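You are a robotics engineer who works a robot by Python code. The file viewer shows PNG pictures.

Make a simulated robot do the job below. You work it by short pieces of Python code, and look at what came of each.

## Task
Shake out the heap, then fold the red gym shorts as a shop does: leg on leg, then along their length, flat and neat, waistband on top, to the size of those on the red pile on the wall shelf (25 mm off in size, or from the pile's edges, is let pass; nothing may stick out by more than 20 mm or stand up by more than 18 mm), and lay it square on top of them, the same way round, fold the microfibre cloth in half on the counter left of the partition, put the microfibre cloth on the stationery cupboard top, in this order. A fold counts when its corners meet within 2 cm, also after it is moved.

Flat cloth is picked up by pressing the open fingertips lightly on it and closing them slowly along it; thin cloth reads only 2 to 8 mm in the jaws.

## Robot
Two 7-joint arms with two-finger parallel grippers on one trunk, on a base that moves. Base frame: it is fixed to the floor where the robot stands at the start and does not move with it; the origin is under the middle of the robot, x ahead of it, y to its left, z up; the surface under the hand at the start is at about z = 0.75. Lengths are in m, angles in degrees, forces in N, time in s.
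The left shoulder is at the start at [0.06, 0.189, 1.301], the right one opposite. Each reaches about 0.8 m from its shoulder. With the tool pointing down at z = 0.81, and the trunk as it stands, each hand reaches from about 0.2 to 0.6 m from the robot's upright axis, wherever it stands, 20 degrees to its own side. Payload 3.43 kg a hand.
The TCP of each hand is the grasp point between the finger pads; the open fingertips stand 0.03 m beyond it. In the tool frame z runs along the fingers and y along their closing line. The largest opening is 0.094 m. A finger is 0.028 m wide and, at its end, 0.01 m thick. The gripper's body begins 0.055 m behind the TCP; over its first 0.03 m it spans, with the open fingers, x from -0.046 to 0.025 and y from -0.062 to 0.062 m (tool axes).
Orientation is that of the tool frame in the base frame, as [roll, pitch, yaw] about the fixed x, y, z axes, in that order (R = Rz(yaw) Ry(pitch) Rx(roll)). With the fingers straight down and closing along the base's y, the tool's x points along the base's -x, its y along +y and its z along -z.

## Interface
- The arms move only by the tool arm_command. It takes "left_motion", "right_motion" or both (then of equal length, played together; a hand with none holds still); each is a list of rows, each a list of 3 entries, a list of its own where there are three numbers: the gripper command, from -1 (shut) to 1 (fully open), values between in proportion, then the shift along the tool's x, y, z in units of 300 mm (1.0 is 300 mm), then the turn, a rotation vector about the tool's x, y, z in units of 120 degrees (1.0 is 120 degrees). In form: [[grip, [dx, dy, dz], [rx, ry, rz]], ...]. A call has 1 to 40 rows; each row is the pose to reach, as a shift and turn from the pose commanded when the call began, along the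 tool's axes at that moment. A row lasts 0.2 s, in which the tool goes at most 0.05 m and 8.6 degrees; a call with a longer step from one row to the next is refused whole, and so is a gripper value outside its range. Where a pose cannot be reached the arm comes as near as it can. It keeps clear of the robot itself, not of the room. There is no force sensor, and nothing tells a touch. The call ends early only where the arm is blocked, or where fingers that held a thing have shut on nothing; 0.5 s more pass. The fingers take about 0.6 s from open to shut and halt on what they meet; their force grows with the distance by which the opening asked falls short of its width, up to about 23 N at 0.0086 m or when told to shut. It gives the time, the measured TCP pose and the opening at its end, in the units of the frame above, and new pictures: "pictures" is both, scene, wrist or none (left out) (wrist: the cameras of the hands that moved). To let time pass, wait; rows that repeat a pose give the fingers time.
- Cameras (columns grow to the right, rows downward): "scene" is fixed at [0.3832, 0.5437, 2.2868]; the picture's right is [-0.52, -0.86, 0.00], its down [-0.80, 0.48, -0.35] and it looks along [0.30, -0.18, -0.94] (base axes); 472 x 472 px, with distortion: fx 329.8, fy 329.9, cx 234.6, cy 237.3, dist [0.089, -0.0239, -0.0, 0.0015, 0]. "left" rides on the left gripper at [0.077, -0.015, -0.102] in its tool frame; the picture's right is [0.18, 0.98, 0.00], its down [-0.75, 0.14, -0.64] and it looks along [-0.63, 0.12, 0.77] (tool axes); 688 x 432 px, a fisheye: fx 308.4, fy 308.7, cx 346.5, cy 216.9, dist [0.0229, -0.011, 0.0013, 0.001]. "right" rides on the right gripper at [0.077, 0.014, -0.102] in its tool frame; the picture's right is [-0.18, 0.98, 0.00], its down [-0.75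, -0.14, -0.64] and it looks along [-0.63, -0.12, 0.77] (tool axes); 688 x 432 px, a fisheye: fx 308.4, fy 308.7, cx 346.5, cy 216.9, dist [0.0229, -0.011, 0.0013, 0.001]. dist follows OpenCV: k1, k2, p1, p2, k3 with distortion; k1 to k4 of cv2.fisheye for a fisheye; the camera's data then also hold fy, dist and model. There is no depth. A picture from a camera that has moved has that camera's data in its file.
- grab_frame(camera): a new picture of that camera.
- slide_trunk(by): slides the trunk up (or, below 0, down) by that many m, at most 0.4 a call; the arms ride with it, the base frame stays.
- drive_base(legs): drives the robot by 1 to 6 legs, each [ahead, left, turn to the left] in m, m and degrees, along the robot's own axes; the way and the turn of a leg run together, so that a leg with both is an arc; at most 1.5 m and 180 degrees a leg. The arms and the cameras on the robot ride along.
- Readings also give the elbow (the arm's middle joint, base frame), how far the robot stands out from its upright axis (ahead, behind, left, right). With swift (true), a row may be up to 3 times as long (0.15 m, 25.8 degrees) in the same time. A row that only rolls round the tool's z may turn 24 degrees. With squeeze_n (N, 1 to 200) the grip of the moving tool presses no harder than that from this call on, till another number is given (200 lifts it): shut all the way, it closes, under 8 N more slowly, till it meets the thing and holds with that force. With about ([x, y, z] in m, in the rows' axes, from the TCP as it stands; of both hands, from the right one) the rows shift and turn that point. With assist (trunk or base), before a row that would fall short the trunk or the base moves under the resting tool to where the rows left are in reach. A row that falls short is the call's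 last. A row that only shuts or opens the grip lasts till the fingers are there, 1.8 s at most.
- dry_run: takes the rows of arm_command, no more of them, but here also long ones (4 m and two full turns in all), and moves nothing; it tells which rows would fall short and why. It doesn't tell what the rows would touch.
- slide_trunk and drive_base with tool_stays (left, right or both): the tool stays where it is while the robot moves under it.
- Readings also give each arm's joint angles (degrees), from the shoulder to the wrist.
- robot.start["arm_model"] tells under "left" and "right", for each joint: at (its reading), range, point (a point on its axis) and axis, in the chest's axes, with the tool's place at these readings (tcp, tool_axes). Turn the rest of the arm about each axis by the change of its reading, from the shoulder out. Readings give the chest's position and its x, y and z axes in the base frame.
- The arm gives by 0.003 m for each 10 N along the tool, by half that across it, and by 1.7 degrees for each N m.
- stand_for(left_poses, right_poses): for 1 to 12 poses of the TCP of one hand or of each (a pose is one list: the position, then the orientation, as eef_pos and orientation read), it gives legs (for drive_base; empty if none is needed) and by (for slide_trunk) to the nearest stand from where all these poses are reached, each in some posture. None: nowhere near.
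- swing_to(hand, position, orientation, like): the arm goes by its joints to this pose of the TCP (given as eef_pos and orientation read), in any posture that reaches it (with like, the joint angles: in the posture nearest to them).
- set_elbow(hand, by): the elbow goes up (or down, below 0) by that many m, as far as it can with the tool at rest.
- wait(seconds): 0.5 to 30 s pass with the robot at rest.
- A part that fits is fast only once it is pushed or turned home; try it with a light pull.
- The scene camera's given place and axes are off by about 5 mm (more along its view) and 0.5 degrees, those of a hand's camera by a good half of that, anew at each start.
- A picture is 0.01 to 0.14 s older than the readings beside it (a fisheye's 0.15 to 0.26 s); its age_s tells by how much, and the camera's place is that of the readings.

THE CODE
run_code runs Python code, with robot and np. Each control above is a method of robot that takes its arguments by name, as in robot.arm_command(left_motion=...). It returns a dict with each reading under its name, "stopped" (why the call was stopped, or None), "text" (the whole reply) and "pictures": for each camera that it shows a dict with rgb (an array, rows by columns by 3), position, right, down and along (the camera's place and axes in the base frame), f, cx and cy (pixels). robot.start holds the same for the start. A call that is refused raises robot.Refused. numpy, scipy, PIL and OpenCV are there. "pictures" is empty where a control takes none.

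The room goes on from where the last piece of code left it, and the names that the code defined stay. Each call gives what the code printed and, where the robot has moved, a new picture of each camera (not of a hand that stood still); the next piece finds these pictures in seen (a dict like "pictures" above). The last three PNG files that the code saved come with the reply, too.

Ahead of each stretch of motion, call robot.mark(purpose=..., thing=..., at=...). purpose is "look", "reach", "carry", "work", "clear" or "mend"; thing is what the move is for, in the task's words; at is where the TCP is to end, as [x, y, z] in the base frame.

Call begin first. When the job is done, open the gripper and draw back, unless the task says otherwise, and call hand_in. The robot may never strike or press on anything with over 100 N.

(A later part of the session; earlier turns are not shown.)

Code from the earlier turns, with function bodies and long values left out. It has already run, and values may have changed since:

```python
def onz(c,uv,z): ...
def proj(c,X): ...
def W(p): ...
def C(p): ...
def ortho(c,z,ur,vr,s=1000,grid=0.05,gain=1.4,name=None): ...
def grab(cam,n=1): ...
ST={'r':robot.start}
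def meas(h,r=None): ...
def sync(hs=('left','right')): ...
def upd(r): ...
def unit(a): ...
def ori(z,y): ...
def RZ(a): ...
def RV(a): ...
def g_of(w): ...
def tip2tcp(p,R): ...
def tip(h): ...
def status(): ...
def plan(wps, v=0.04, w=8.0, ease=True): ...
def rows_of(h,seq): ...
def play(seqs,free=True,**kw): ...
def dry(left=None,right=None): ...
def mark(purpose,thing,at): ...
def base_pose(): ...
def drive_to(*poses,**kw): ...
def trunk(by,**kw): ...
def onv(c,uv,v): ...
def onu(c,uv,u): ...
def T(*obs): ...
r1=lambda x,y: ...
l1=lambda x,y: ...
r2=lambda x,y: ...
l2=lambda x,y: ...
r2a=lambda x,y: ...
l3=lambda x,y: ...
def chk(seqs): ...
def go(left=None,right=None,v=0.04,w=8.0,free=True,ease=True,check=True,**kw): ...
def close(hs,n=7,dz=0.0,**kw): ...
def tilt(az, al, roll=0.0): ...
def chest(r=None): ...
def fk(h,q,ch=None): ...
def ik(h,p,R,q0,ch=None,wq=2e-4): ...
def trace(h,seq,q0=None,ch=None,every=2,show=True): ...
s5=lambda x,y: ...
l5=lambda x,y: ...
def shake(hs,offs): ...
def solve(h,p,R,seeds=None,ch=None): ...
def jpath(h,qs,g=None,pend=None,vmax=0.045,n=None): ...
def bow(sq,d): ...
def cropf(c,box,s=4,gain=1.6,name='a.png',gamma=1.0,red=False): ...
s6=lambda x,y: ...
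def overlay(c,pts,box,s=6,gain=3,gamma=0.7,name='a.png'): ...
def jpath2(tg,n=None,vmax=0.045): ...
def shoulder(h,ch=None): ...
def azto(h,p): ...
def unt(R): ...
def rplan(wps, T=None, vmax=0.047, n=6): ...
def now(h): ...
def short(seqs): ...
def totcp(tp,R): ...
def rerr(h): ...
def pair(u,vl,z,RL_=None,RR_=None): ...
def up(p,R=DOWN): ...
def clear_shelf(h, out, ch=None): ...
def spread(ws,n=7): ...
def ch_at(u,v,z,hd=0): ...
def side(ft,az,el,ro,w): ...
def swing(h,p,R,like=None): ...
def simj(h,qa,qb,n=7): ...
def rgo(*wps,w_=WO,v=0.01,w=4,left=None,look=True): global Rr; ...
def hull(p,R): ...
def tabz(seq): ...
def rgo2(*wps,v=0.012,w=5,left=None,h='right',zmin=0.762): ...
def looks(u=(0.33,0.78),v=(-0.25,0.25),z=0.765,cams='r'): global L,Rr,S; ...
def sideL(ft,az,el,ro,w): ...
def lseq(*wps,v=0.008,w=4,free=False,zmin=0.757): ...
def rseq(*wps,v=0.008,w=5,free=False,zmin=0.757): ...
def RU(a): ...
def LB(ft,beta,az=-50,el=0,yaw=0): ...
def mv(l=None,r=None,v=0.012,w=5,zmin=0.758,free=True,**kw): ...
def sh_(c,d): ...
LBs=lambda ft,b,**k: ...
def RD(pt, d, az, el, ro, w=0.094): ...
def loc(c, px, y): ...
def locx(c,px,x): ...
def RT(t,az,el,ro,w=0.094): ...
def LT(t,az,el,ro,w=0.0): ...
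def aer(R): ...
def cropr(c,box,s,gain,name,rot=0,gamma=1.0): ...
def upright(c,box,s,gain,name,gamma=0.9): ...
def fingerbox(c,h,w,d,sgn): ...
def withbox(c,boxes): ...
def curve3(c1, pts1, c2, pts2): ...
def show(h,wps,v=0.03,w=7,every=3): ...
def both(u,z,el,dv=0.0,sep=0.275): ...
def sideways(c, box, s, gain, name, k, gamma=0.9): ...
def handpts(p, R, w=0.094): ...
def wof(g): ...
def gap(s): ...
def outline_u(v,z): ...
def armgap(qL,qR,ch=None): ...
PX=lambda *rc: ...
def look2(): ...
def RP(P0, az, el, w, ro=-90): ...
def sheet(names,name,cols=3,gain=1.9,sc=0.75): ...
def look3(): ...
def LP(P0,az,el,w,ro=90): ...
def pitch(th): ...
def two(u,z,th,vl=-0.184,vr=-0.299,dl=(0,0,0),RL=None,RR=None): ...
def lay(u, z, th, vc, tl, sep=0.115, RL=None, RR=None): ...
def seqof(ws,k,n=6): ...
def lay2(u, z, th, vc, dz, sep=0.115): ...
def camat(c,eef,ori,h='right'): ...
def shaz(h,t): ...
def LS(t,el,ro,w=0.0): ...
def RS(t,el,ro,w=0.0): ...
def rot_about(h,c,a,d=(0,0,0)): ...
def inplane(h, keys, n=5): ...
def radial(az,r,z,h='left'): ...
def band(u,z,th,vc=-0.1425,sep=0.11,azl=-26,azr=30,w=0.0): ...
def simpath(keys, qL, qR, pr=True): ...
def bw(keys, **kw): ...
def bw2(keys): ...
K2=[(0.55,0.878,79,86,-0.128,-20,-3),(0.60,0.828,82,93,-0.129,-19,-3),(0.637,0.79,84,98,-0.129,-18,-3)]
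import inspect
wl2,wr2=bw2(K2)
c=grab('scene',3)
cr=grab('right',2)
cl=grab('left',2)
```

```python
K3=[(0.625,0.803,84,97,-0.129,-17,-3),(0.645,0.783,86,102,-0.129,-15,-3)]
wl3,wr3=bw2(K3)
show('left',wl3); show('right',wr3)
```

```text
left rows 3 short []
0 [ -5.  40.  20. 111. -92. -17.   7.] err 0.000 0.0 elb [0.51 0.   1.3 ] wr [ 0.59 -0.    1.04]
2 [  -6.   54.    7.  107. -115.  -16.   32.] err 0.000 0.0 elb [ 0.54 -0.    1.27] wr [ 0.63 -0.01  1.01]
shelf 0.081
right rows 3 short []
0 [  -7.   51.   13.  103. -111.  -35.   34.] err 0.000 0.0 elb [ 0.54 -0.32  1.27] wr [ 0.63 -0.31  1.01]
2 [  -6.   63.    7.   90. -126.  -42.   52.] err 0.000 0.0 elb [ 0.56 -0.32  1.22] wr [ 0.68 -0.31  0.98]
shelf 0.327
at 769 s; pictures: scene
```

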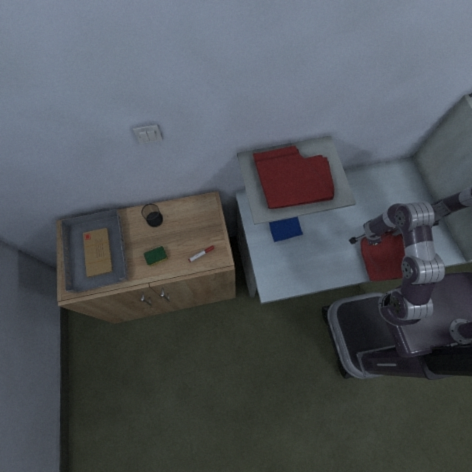

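```python
mark('work','red gym shorts: fold along their length',(0.645,-0.129,0.81))
mv(l=wl3,r=wr3,v=0.012,w=4,zmin=0.758)
status()
c=grab('scene',3)
ortho(c,0.755,(0.25,0.85),(-0.5,0.15),s=1300,name='a.png')
```

```text
w 0.0084 0.0076 qL [-5.6, 55.1, 4.6, 108.2, -114.1, -15.9, 30.8] qR [-6.4, 63.2, 6.2, 90.8, -125.5, -42.1, 51.3] tabz 0.819
t 770.8 stopped None base [ 0.1985 -0.1648] 0.2 chest z 1.1265
  left tcp [ 0.6461 -0.0667  0.8118] tip [ 0.6481 -0.0745  0.7829] z [ 0.07 -0.26 -0.96] y [1.   0.   0.07] w 0.0084 err [0. 0. 0.] 
      q [-5.6, 55.1, 4.6, 108.2, -114.1, -15.9, 30.8] elb [ 0.541 -0.005  1.268]
  right tcp [ 0.6469 -0.1989  0.8078] tip [ 0.6416 -0.183   0.7829] z [-0.18  0.53 -0.83] y [-0.98 -0.    0.21] w 0.0076 err [0. 0. 0.] 
      q [-6.4, 63.2, 6.2, 90.8, -125.5, -42.1, 51.3] elb [ 0.557 -0.321  1.222]
at 771 s; pictures: scene, right, left, a.png
```

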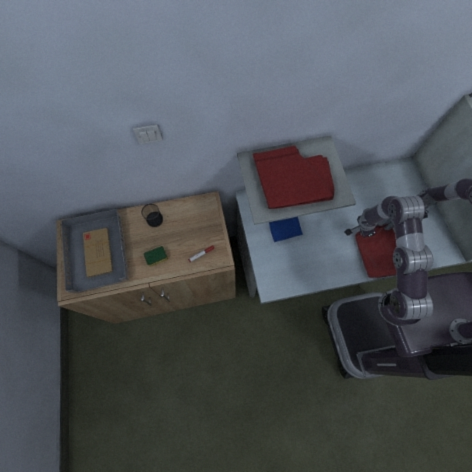

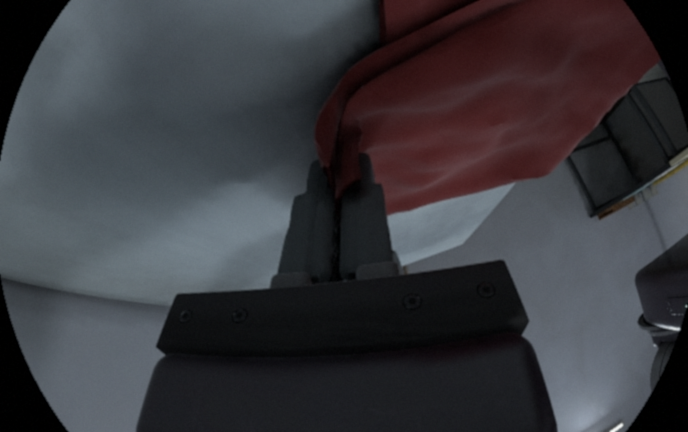

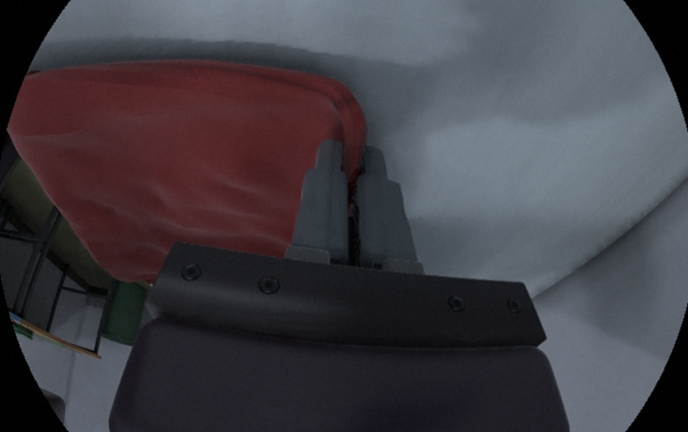

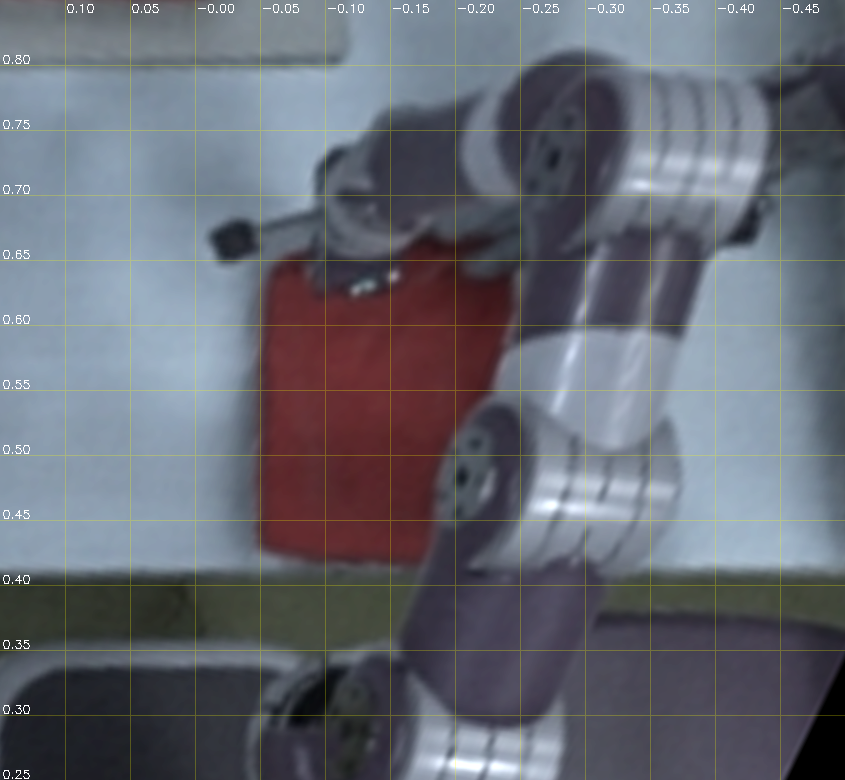

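```python
cr=grab('right',2); cl=grab('left',2)
for px in [(383,2),(384,38)]:
    print('hem',px,np.round(C(onz(cr,px,0.758)),3))
for px in [(8,128),(50,195),(115,280)]:
    print('fold L',px,np.round(C(onz(cl,px,0.775)),3))
for px in [(30,72),(180,60),(330,76)]:
    print('left edge',px,np.round(C(onz(cl,px,0.77)),3))
cropf(cr,(250,0,688,230),s=2,gain=2.2,name='b.png')
cropf(cl,(0,0,430,290),s=2,gain=1.6,name='c.png')
```

```text
hem (383, 2) [[ 0.608 -0.251  0.758]]
hem (384, 38) [[ 0.609 -0.233  0.758]]
fold L (8, 128) [[ 0.423 -0.062  0.775]]
fold L (50, 195) [[ 0.42  -0.134  0.775]]
fold L (115, 280) [[ 0.402 -0.304  0.775]]
left edge (30, 72) [[ 0.468 -0.027  0.77 ]]
left edge (180, 60) [[ 0.567 -0.029  0.77 ]]
left edge (330, 76) [[ 0.633 -0.033  0.77 ]]
at 771 s; pictures: b.png, c.png
```

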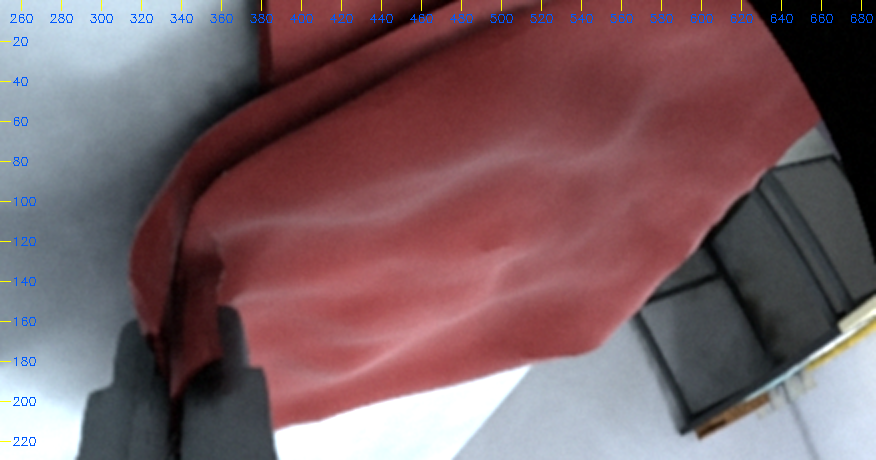

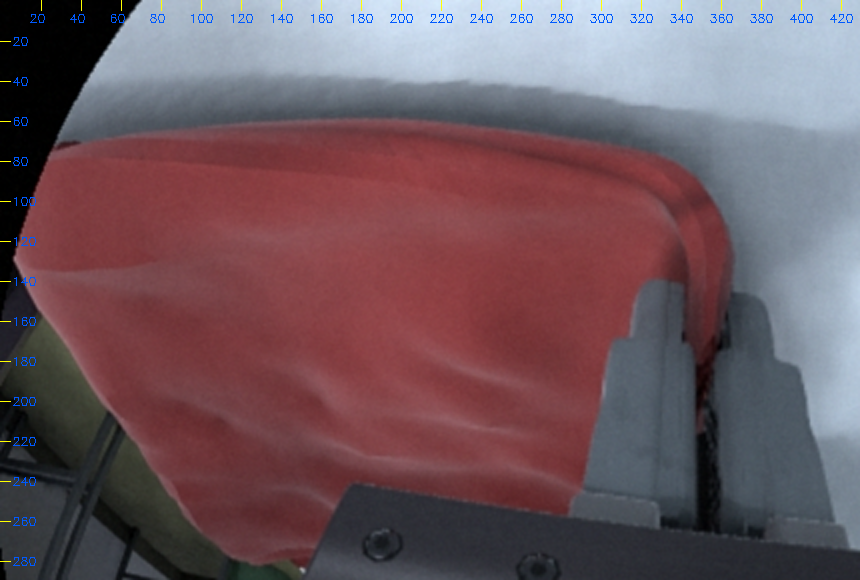

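```python
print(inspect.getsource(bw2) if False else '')
def bwo(keys):
    wl=[];wr=[]
    for (u,z,thL,thR,vc,azl,yaw,w) in keys:
        a,b=bw2([(u,z,thL,thR,vc,azl,yaw)])
        wl.append(a[0]); wr.append(b[0])
    return wl,wr
print(wl3[-1])
print(LT((0.6,0,0.8),0,90,90,0.04))
```

```text
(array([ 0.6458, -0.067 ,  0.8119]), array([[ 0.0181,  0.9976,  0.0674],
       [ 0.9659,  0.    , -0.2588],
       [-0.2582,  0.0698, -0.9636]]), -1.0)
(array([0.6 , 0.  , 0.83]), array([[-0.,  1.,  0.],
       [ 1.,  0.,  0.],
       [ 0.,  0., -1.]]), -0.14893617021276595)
at 771 s; pictures: none, as the robot has not moved
```

```python
def setw(wp,w): 
    return (wp[0],wp[1],(-1.0 if w<=0.009 else w/0.094*2-1))
def bwo(keys):
    wl=[];wr=[]
    for (u,z,thL,thR,vc,azl,yaw,w) in keys:
        a,b=bw2([(u,z,thL,thR,vc,azl,yaw)])
        wl.append(setw(a[0],w)); wr.append(setw(b[0],w))
    return wl,wr
KR=[(0.652,0.784,86,103,-0.129,-13,-3,0.024),(0.659,0.788,86,104,-0.129,-10,-3,0.04),(0.664,0.803,86,104,-0.129,-8,-3,0.044),(0.664,0.83,85,102,-0.131,-6,-3,0.044)]
wl4,wr4=bwo(KR)
show('left',wl4); show('right',wr4)
```

```text
left rows 3 short []
0 [  -8.   58.   -0.  108. -129.  -14.   48.] err 0.000 0.0 elb [ 0.54 -0.01  1.27] wr [ 0.64 -0.03  1.02]
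2 [ -11.   53.   -5.  112. -161.  -15.   83.] err 0.000 0.0 elb [ 0.52 -0.03  1.3 ] wr [ 0.65 -0.05  1.06]
shelf 0.085
right rows 3 short []
0 [  -6.   66.    4.   87. -130.  -45.   57.] err 0.000 0.0 elb [ 0.56 -0.32  1.21] wr [ 0.7  -0.31  0.98]
2 [  -6.   59.    3.   91. -132.  -47.   59.] err 0.000 0.0 elb [ 0.55 -0.32  1.25] wr [ 0.7  -0.31  1.02]
shelf 0.315
at 771 s; pictures: scene
```

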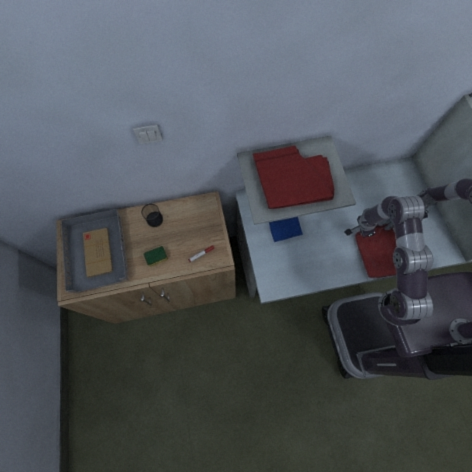

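```python
KR=[(0.652,0.784,86,103,-0.129,-14,-3,0.024),(0.659,0.788,85,104,-0.129,-12,-3,0.04),(0.664,0.803,84,104,-0.129,-11,-3,0.044),(0.664,0.83,82,102,-0.131,-11,-3,0.044)]
wl4,wr4=bwo(KR)
mark('clear','red gym shorts',(0.66,-0.129,0.86))
mv(l=wl4,r=wr4,v=0.006,w=3,zmin=0.758)
status()
c=grab('scene',3)
ortho(c,0.755,(0.25,0.85),(-0.5,0.15),s=1300,name='a.png')
```

```text
w 0.0429 0.0433 qL [-8.4, 50.7, -2.5, 113.9, -131.0, -12.6, 50.5] qR [-5.6, 58.9, 3.3, 90.9, -131.5, -46.8, 59.1] tabz 0.819
t 773.8 stopped None base [ 0.1986 -0.1648] 0.2 chest z 1.1265
  left tcp [ 0.6631 -0.071   0.8595] tip [ 0.6671 -0.0766  0.8303] z [ 0.13 -0.19 -0.97] y [0.99 0.   0.14] w 0.0429 err [0. 0. 0.] 
      q [-8.4, 50.7, -2.5, 113.9, -131.0, -12.6, 50.5] elb [ 0.519 -0.016  1.307]
  right tcp [ 0.6668 -0.202   0.8551] tip [ 0.6615 -0.1861  0.8303] z [-0.18  0.53 -0.83] y [-0.98  0.    0.21] w 0.0433 err [0. 0. 0.] 
      q [-5.6, 58.9, 3.3, 90.9, -131.5, -46.8, 59.1] elb [ 0.548 -0.326  1.252]
at 774 s; pictures: scene, right, left, a.png
```

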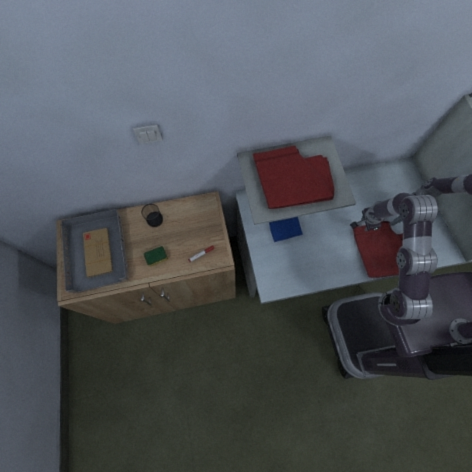

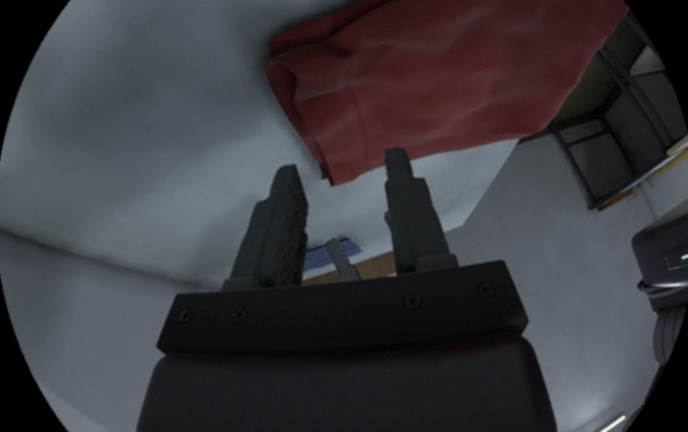

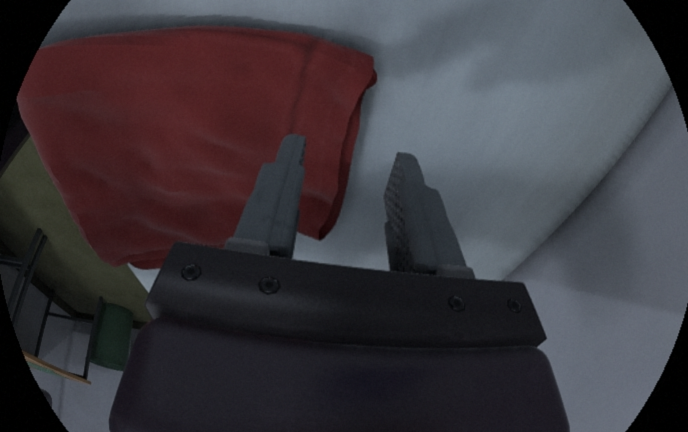

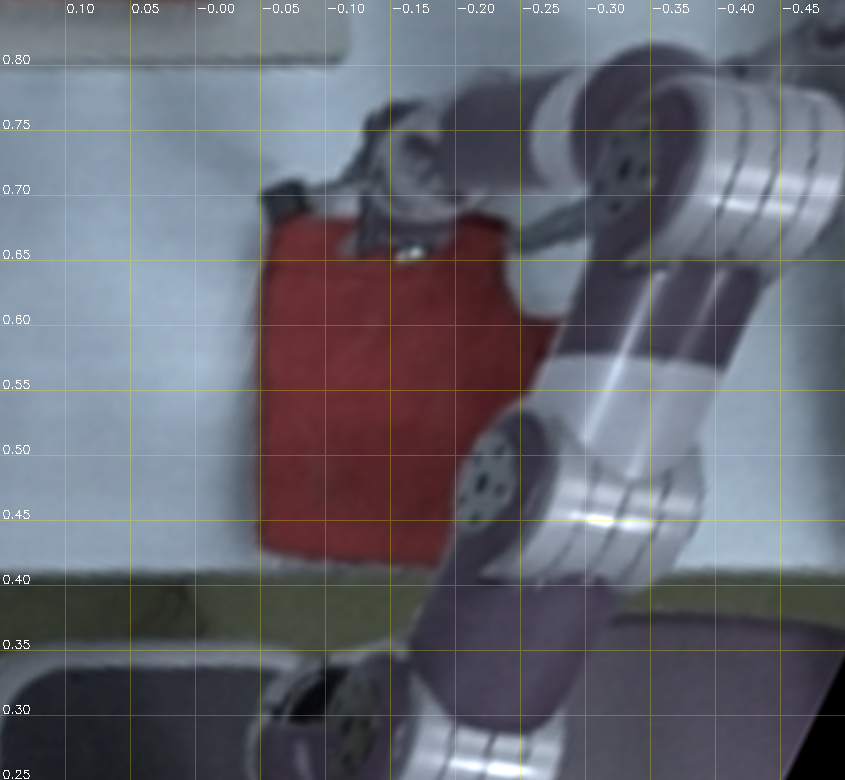

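```python
mark('reach','red gym shorts: fold edge',(0.365,-0.135,0.86))
drive_to((-0.10,-0.168,0))
status()
c=grab('scene',3)
ortho(c,0.765,(0.3,0.8),(-0.45,0.05),s=1700,name='a.png')
```

```text
t 775.7 stopped None base [-0.1014 -0.1687] 0.0 chest z 1.1265
  left tcp [ 0.3614 -0.0742  0.8603] tip [ 0.3655 -0.0798  0.8311] z [ 0.14 -0.19 -0.97] y [0.99 0.   0.14] w 0.0429 err [0. 0. 0.] 
      q [-8.4, 51.1, -2.7, 113.6, -131.5, -12.7, 51.0] elb [ 0.22  -0.019  1.306]
  right tcp [ 0.3641 -0.2049  0.8562] tip [ 0.3589 -0.189   0.8313] z [-0.17  0.53 -0.83] y [-0.98  0.    0.21] w 0.0433 err [0. 0. 0.] 
      q [-5.6, 59.2, 3.2, 90.6, -131.6, -47.0, 59.3] elb [ 0.248 -0.329  1.251]
at 776 s; pictures: scene, right, left, a.png
```

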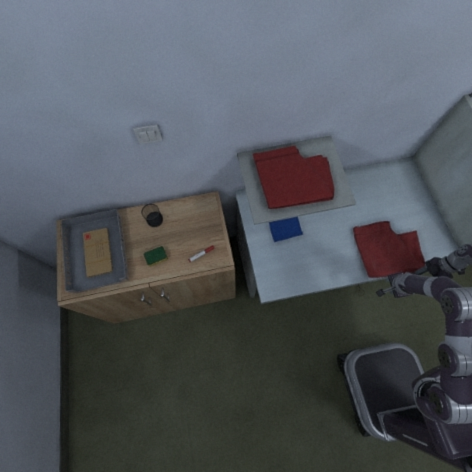

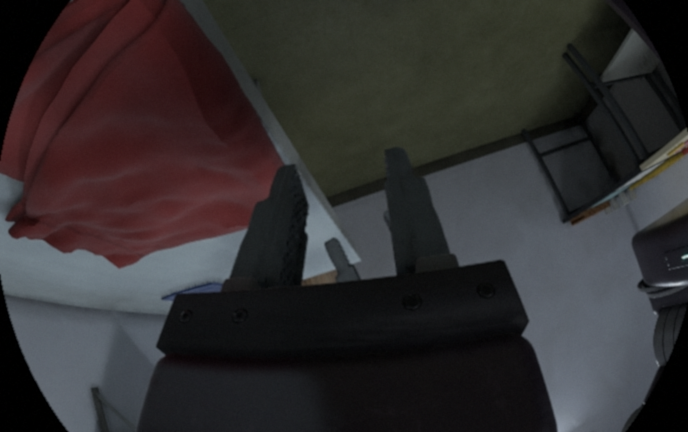

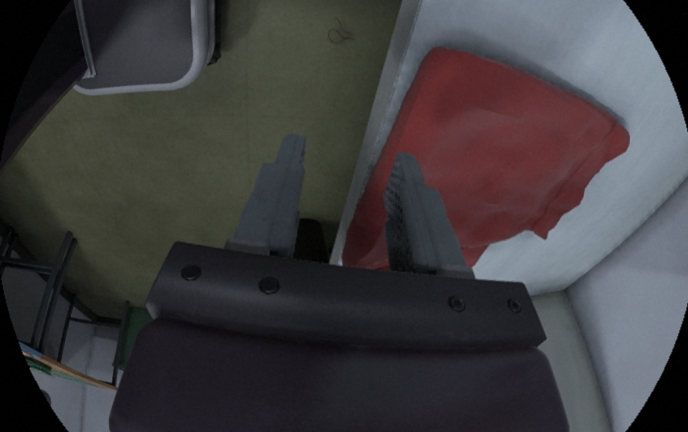

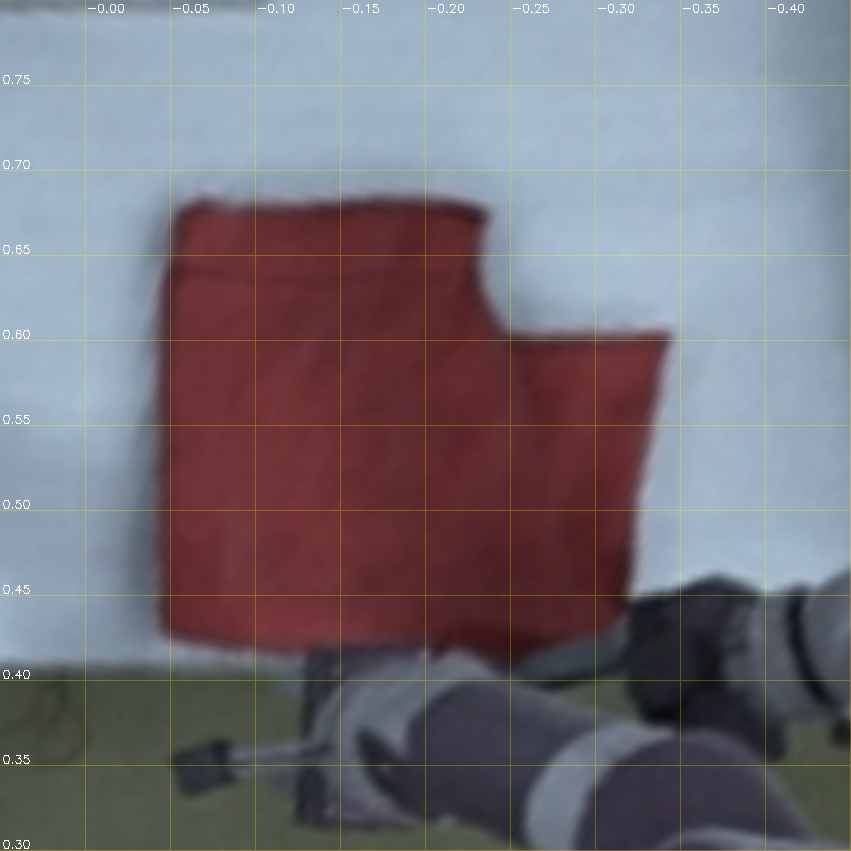

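```python
c=grab('scene',6)
ortho(c,1.10,(0.59,1.09),(-0.005,0.495),s=1700,name='a.png')
cr=grab('right',3); cl=grab('left',3)
cropf(cr,(0,0,320,290),s=3,gain=2.0,name='b.png')
cropf(cl,(320,20,660,300),s=3,gain=1.6,name='c.png')
```

```text
at 776 s; pictures: a.png, b.png, c.png
```

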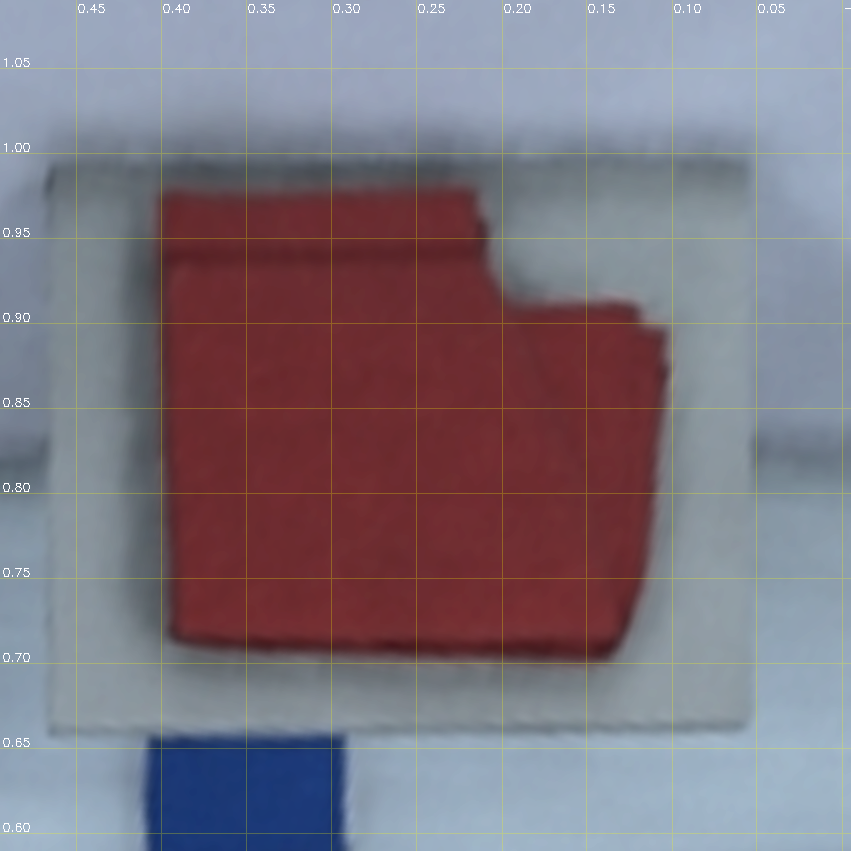

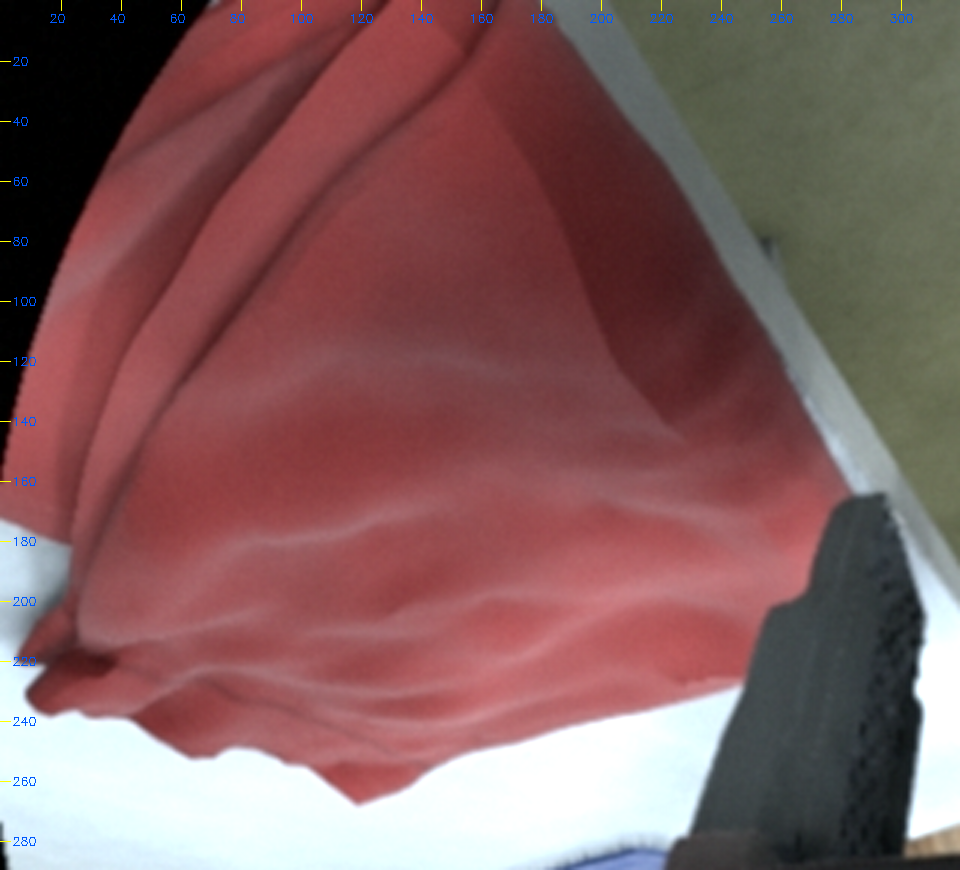

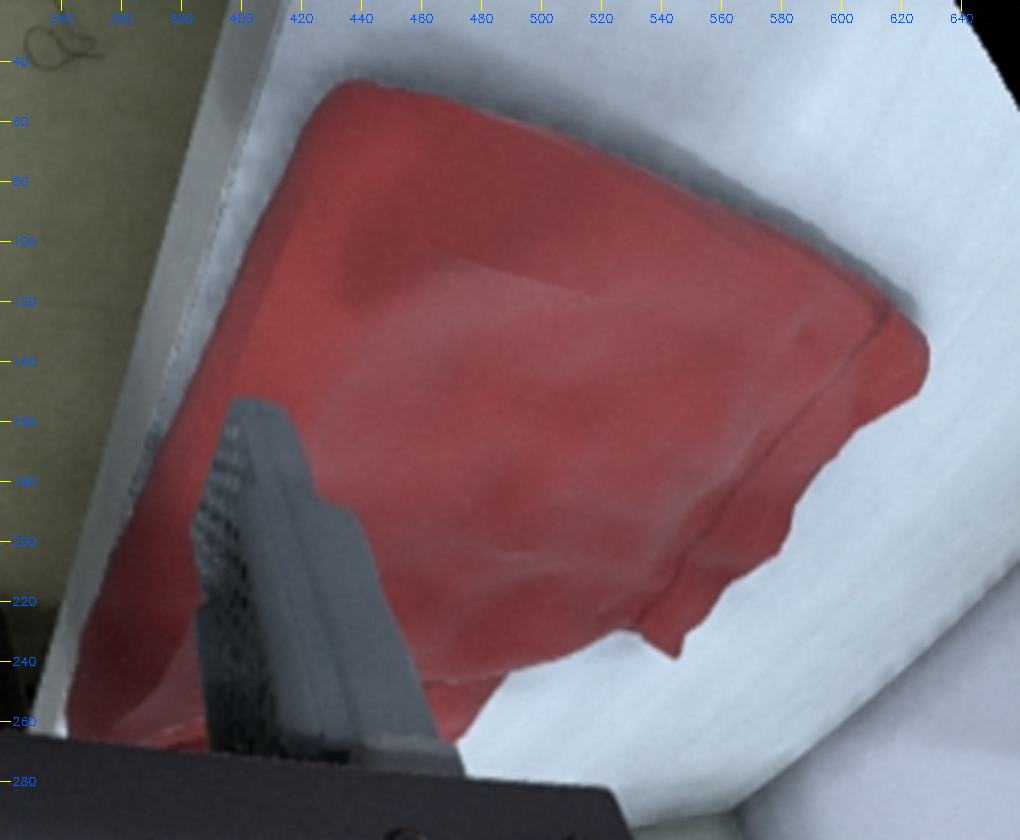

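```python
print('band R corner',T((cl,(545,239)),(cr,(9,232))))
print('band L corner',T((cl,(627,146)),(cr,(119,267))))
print('band bump',T((cl,(579,204)),(cr,(64,252))))
for p in [(0.68,-0.225,0.77),(0.68,-0.045,0.77),(0.605,-0.335,0.76),(0.425,-0.04,0.765),(0.42,-0.30,0.765)]:
    print(p,np.round(proj(cl,W(np.array(p))),0),np.round(proj(cr,W(np.array(p))),0),np.round(proj(c,W(np.array(p))),1))
cropf(c,(345,212,432,285),s=11,gain=2.0,name='a.png')
```

```text
band R corner (array([ 0.66  , -0.2158,  0.7744]), [0.0046, 0.0046])
band L corner (array([ 0.6684, -0.0539,  0.7713]), [0.0029, 0.0029])
band bump (array([ 0.6612, -0.145 ,  0.775 ]), [0.0036, 0.0036])
(0.68, -0.225, 0.77) [[547. 238.]] [[ -6. 236.]] [[386.7 220.3]]
(0.68, -0.045, 0.77) [[633. 139.]] [[118. 272.]] [[350.9 227.1]]
(0.605, -0.335, 0.76) [[466. 274.]] [[-87. 141.]] [[413.6 230.7]]
(0.425, -0.04, 0.765) [[440.  61.]] [[291. 200.]] [[367.6 277.4]]
(0.42, -0.3, 0.765) [[352. 268.]] [[108. -23.]] [[422.8 268. ]]
at 776 s; pictures: a.png
```

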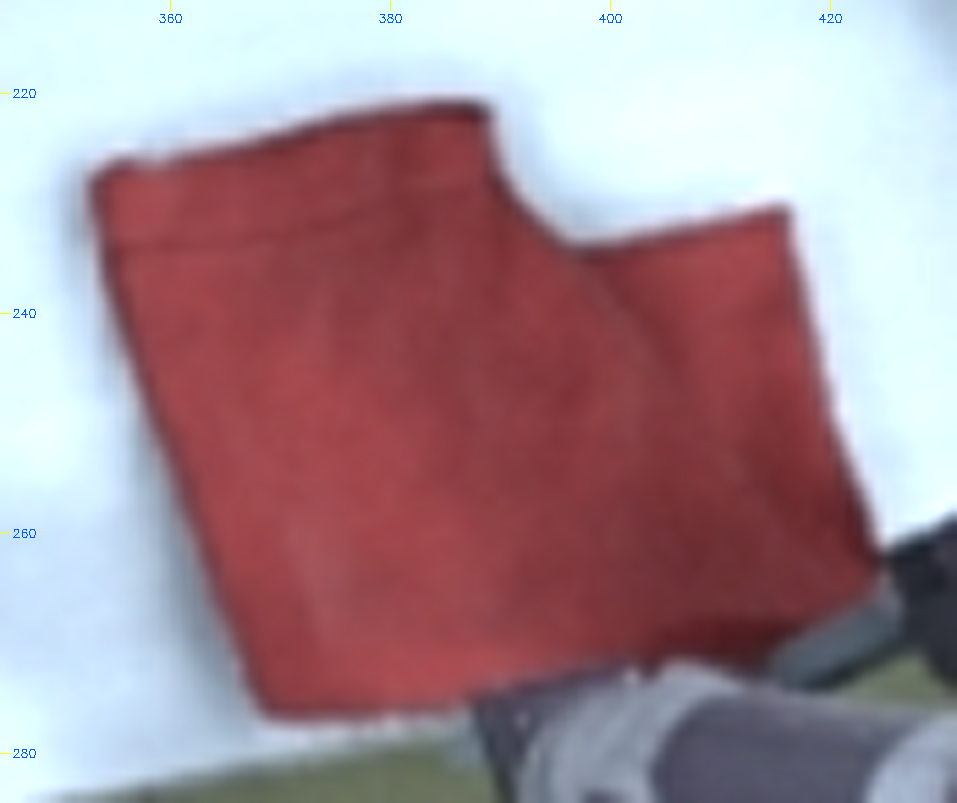

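```python
def lowz(wp):
    p,R,g=wp; w=max(0,(g+1)/2*0.094); t=p+R[:,2]*0.03
    P=[t+R[:,0]*sx*0.014+R[:,1]*sy*(w/2+0.01) for sx in(-1,1) for sy in(-1,1)]
    P=np.array(P); return P[np.argmin(P[:,2])]
b=band(0.45,0.815,62,vc=-0.168,sep=0.165,azl=-24,azr=26,w=0.0)
print(b)
print(lowz(b[0]),lowz(b[1]))
show('left',[b[0]]); show('right',[b[1]])
print(ST['r'].get('text')[:1500])
```

```text
((array([ 0.4371, -0.0733,  0.8392]), array([[ 0.191 ,  0.8829,  0.4289],
       [ 0.9135,  0.    , -0.4067],
       [-0.3591,  0.4695, -0.8066]]), -1.0), (array([ 0.4373, -0.2637,  0.8388]), array([[ 0.2058, -0.8829,  0.422 ],
       [-0.8988,  0.    ,  0.4384],
       [-0.3871, -0.4695, -0.7936]]), -1.0))
[ 0.4438 -0.0727  0.8053] [ 0.4441 -0.2631  0.8049]
left rows 4 short []
0 [  -7.   49.    4.  109. -117.  -13.   35.] err 0.000 0.0 elb [ 0.22 -0.01  1.3 ] wr [ 0.33 -0.03  1.05]
3 [ -2.  40.  41.  78. -74. -24. -15.] err 0.000 0.0 elb [0.22 0.01 1.24] wr [0.35 0.01 1.  ]
shelf 0.321
right rows 7 short []
0 [  -5.   59.    4.   91. -131.  -45.   57.] err 0.000 0.0 elb [ 0.24 -0.33  1.25] wr [ 0.4  -0.32  1.03]
3 [  -3.   52.   13.   93. -106.  -29.   22.] err 0.000 0.0 elb [ 0.24 -0.34  1.26] wr [ 0.37 -0.34  1.02]
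6 [ -0.  44.  32.  84. -73. -27. -18.] err 0.000 0.0 elb [ 0.23 -0.35  1.24] wr [ 0.35 -0.35  1.  ]
shelf 0.439
time_s: 775.7
left_eef_pos: [0.3159, -0.1906, 0.8603]
left_orientation: [171.9, 10.7, 69.2]
left_grip_width: 0.0429
left_joint angles: [-8.4, 51.1, -2.7, 113.6, -131.5, -12.7, 51.0]
left_elbow: [0.2012, -0.0912, 1.3061]
right_eef_pos: [0.2748, -0.3147, 0.8562]
right_orientation: [165.9, 31.3, -117.2]
right_grip_width: 0.0433
right_joint angles: [-5.6, 59.2, 3.2, 90.6, -131.6, -47.0, 59.3]
right_elbow: [0.1238, -0.393, 1.251]
trunk travel left (down, up): [-0.699, 0.291]
robot x, y, heading: [-0.1519, -0.1252, -19.5]
stands out: [0.56, 0.24, 0.26, 0.27]
chest position: [-0.1552, -0.1236, 1.1265]
chest axes: [[0.9422, -0.3351, 0.0016], [0.3351, 0.9422, -0.0001], [-0.0015, 0.0006, 1.0]]
at 776 s; pictures: scene
```

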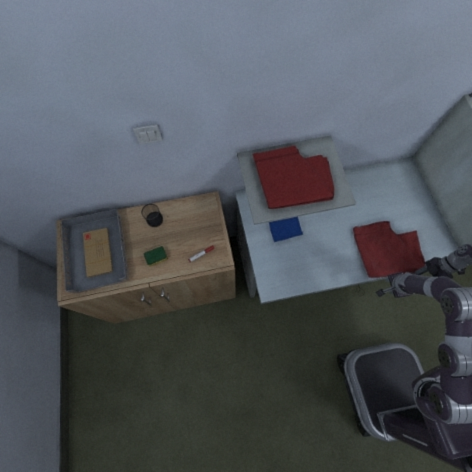

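```python
b=band(0.455,0.815,62,vc=-0.168,sep=0.165,azl=-24,azr=26,w=0.0)
mark('reach','red gym shorts: slide the fold edge over the counter edge',(0.44,-0.168,0.84))
mv(l=[b[0]],r=[b[1]],v=0.025,w=7)
trunk(-0.19,tool_stays='both')
status()
```

```text
w 0.0 0.0 qL [-1.3, 44.7, 30.0, 85.9, -69.5, -25.1, -21.0] qR [-0.6, 46.9, 27.3, 86.6, -72.2, -27.1, -19.4] tabz 0.869
t 780.4 stopped None base [-0.1014 -0.1687] 0.0 chest z 1.0952
  left tcp [ 0.4438 -0.0728  0.8391] tip [ 0.4567 -0.085   0.8149] z [ 0.43 -0.41 -0.81] y [0.88 0.   0.47] w 0.0 err [0. 0. 0.] 
      q [-1.3, 39.0, 30.4, 88.0, -76.3, -24.1, -13.6] elb [0.218 0.014 1.242]
  right tcp [ 0.4443 -0.2639  0.8391] tip [ 0.4569 -0.2509  0.8152] z [ 0.42  0.44 -0.8 ] y [-0.88  0.   -0.47] w 0.0 err [0. 0. 0.] 
      q [-0.6, 40.6, 28.6, 88.4, -78.4, -26.2, -12.4] elb [ 0.22  -0.355  1.24 ]
at 780 s; pictures: scene, right, left
```

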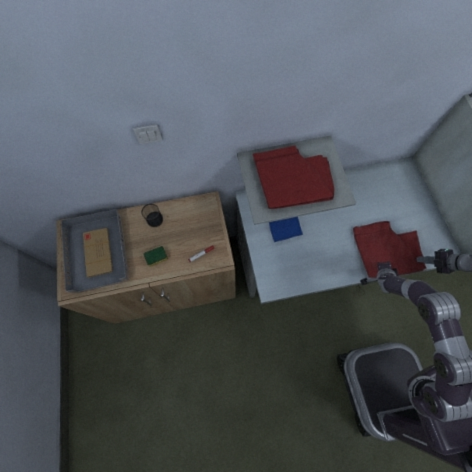

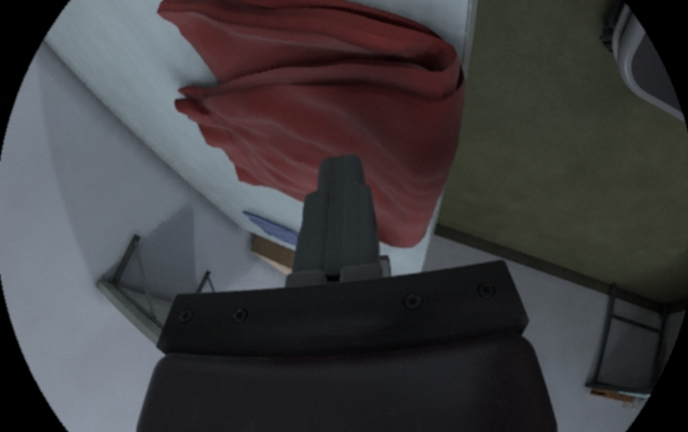

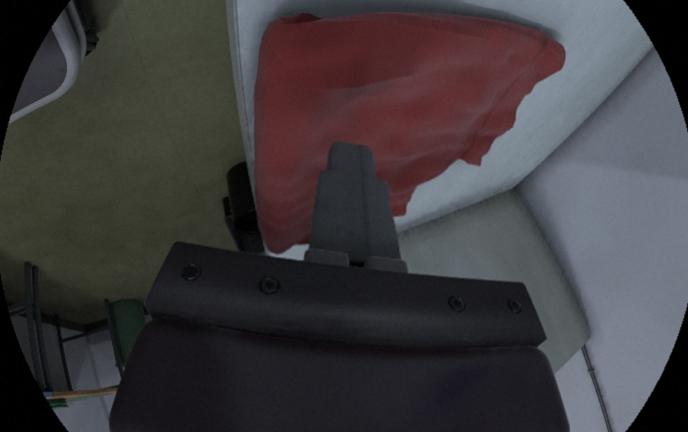

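```python
print(ST['r'].get('text')[:400])
cr=grab('right',3); cl=grab('left',3)
cropf(cr,(140,0,490,260),s=3,gain=2.0,name='b.png')
cropf(cl,(230,0,580,270),s=3,gain=1.7,name='c.png')
```

```text
time_s: 780.4
left_eef_pos: [0.394, -0.2168, 0.8391]
left_orientation: [149.8, 21.1, 58.8]
left_grip_width: 0.0
left_joint angles: [-1.3, 39.0, 30.4, 88.0, -76.3, -24.1, -13.6]
left_elbow: [0.21, -0.059, 1.2422]
right_eef_pos: [0.3307, -0.3971, 0.8391]
right_orientation: [-149.6, 22.7, -96.8]
right_grip_width: 0.0
right_joint angles: [-0.6, 40.6, 28.6, 88.4, -78.4, -26.2, -12.4]
right_elbow: [0.08
at 780 s; pictures: b.png, c.png
```

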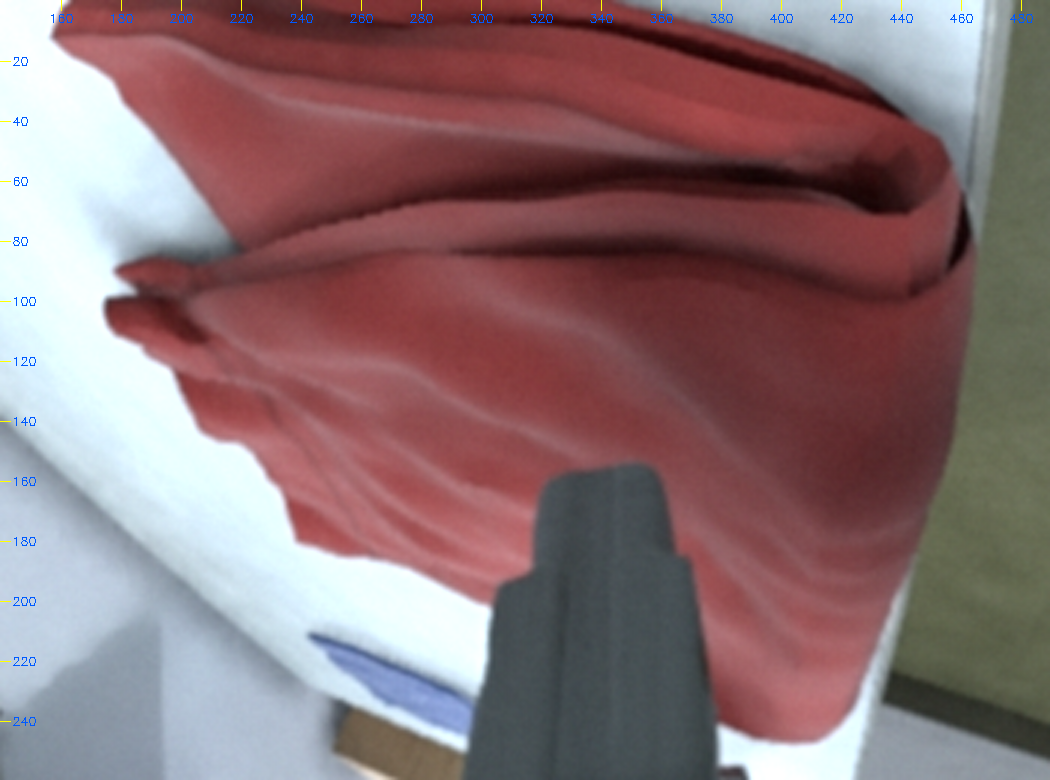

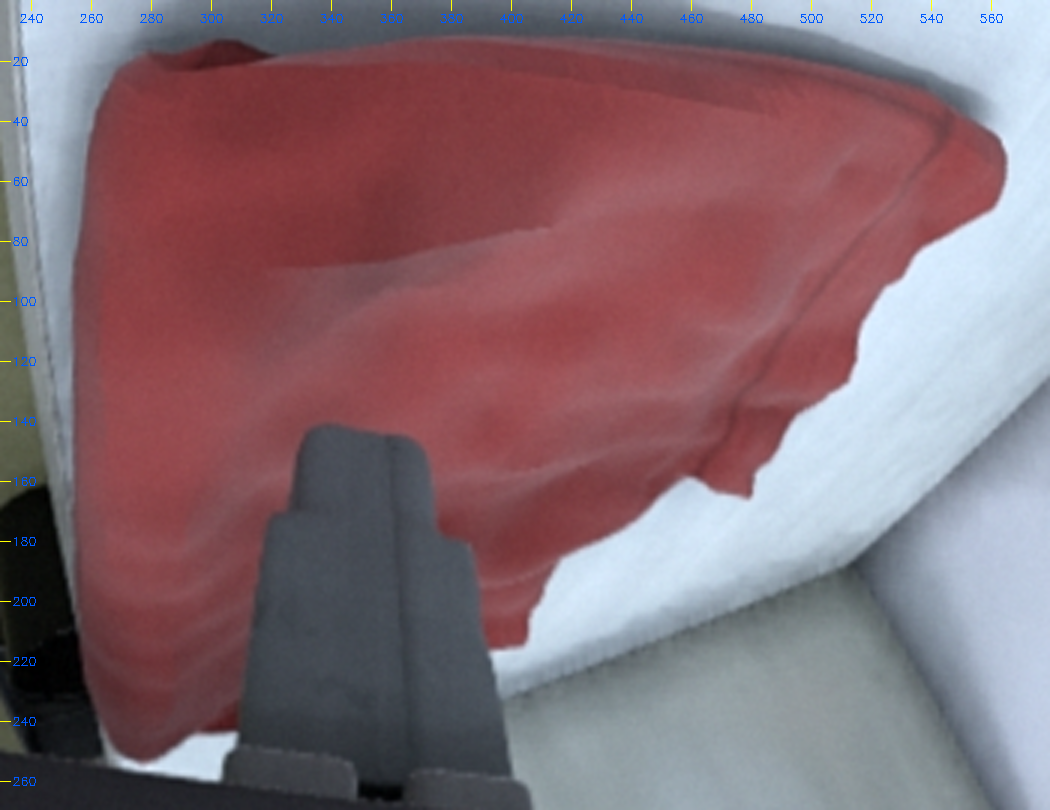

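```python
print(ST['r'].get('text')[400:1500])
print('loop top outer',T((cl,(277,253)),(cr,(441,98))))
print('loop top inner',T((cl,(277,253)),(cr,(438,70))))
print('hem corner',T((cl,(404,214)),(cr,(158,11))))
print('band R corner',T((cl,(480,165)),(cr,(175,102))))
print('band L corner',T((cl,(562,66)),(cr,(239,180))))
print('band bump',T((cl,(513,127)),(cr,(208,144))))
print('fold L corner top',T((cl,(280,20)),(cr,(405,246))))
```

```text
91, -0.408, 1.2399]
right hand out of reach, approached as far as the arm can: row 1
trunk travel left (down, up): [-0.668, 0.322]
robot x, y, heading: [-0.1519, -0.1252, -19.5]
stands out: [0.57, 0.24, 0.26, 0.27]
chest position: [-0.1512, -0.125, 1.0952]
chest axes: [[0.9422, -0.3351, -0.0023], [0.3351, 0.9422, 0.0], [0.0021, -0.0008, 1.0]]
loop top outer (array([ 0.4219, -0.2769,  0.7816]), [0.0023, 0.0023])
loop top inner (array([ 0.4239, -0.2896,  0.7775]), [0.0012, 0.0012])
hem corner (array([ 0.6036, -0.3188,  0.7707]), [0.0035, 0.0035])
band R corner (array([ 0.6718, -0.2156,  0.775 ]), [0.0058, 0.0058])
band L corner (array([ 0.6758, -0.0562,  0.7746]), [0.0042, 0.0042])
band bump (array([ 0.6727, -0.1434,  0.7757]), [0.0048, 0.0048])
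fold L corner top (array([ 0.4362, -0.0263,  0.7735]), [0.0025, 0.0025])
at 780 s; pictures: none, as the robot has not moved
```

```python
trunk(-0.16,tool_stays='both')
status()
print(ST['r'].get('text')[380:700])
```

```text
t 783.7 stopped None base [-0.1014 -0.1687] 0.0 chest z 1.0586
  left tcp [ 0.4436 -0.0727  0.8401] tip [ 0.4564 -0.0849  0.8159] z [ 0.43 -0.41 -0.81] y [0.88 0.   0.47] w 0.0 err [0. 0. 0.] 
      q [-1.3, 33.2, 29.8, 90.3, -85.6, -23.5, -3.4] elb [0.201 0.015 1.233]
  right tcp [ 0.4446 -0.2638  0.8403] tip [ 0.4572 -0.2508  0.8164] z [ 0.42  0.44 -0.8 ] y [-0.88  0.   -0.47] w 0.0 err [0. 0. 0.] 
      q [-0.7, 34.0, 29.6, 89.5, -87.4, -25.6, -2.3] elb [ 0.203 -0.355  1.23 ]
right_elbow: [0.073, -0.402, 1.2301]
right hand out of reach, approached as far as the arm can: row 1
trunk travel left (down, up): [-0.631, 0.359]
robot x, y, heading: [-0.1519, -0.1252, -19.5]
stands out: [0.57, 0.24, 0.26, 0.27]
chest position: [-0.1513, -0.1248, 1.0586]
chest axes: [[0.9422, -0.3351, -0.0022], [0.3
at 784 s; pictures: scene
```

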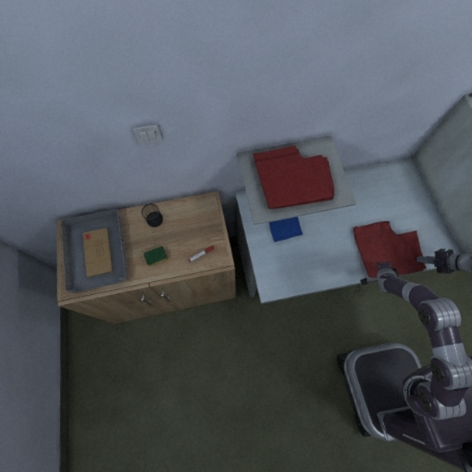

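```python
def bandz(u,zl,zr,th,vc,sep,azl,azr,w=0.0):
    # tips set so that the lowest finger corner is at zl / zr
    a,b=band(u,0.8,th,vc=vc,sep=sep,azl=azl,azr=azr,w=w)
    a=(a[0]+np.array([0,0,zl-lowz(a)[2]]),a[1],a[2]); b=(b[0]+np.array([0,0,zr-lowz(b)[2]]),b[1],b[2])
    return a,b
P=[bandz(0.492,0.79,0.79,62,-0.168,0.165,-22,24),bandz(0.492,0.76,0.754,62,-0.168,0.165,-22,24),bandz(0.449,0.76,0.754,62,-0.168,0.165,-22,24),bandz(0.445,0.80,0.80,60,-0.168,0.165,-22,24),
   band(0.36,0.81,40,vc=-0.168,sep=0.187,azl=-24,azr=26,w=0.05),band(0.35,0.772,14,vc=-0.168,sep=0.187,azl=-24,azr=26,w=0.075),band(0.415,0.772,12,vc=-0.168,sep=0.187,azl=-24,azr=26,w=0.075)]
show('left',[p[0] for p in P]); show('right',[p[1] for p in P])
```

```text
left rows 15 short []
0 [ -2.  37.  26.  88. -89. -23.   1.] err 0.000 0.0 elb [0.21 0.01 1.23] wr [0.37 0.01 1.  ]
3 [ -3.  36.  38.  82. -76. -21. -12.] err 0.000 0.0 elb [0.21 0.01 1.2 ] wr [0.35 0.   0.96]
6 [ -2.  11.  64.  86. -48. -30. -44.] err 0.000 0.0 elb [0.15 0.02 1.22] wr [0.27 0.01 0.98]
9 [ -0.   5.  89.  85. -27. -62. -76.] err 0.000 0.0 elb [0.13 0.02 1.17] wr [0.17 0.02 0.9 ]
12 [ -0.  27.  92.  68. -24. -84. -87.] err 0.000 0.0 elb [0.15 0.02 1.09] wr [0.15 0.02 0.82]
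14 [ -0.  33.  86.  61. -24. -78. -85.] err 0.000 0.0 elb [0.17 0.02 1.09] wr [0.2  0.02 0.82]
shelf 0.29
right rows 15 short []
0 [ -1.  38.  27.  87. -91. -25.   2.] err 0.000 0.0 elb [ 0.21 -0.35  1.22] wr [ 0.37 -0.35  1.  ]
3 [ -1.  39.  37.  81. -78. -24. -11.] err 0.000 0.0 elb [ 0.22 -0.35  1.19] wr [ 0.36 -0.35  0.95]
6 [ -1.  16.  58.  87. -55. -31. -39.] err 0.000 0.0 elb [ 0.16 -0.35  1.22] wr [ 0.28 -0.35  0.98]
9 [  2.   8.  84.  88. -32. -63. -75.] err 0.000 0.0 elb [ 0.14 -0.36  1.18] wr [ 0.17 -0.36  0.91]
12 [  2.  27.  92.  67. -29. -83. -87.] err 0.000 0.0 elb [ 0.15 -0.36  1.09] wr [ 0.16 -0.36  0.82]
14 [  2.  33.  86.  60. -29. -78. -84.] err 0.000 0.0 elb [ 0.17 -0.36  1.09] wr [ 0.21 -0.36  0.82]
shelf 0.432
at 784 s; pictures: scene
```

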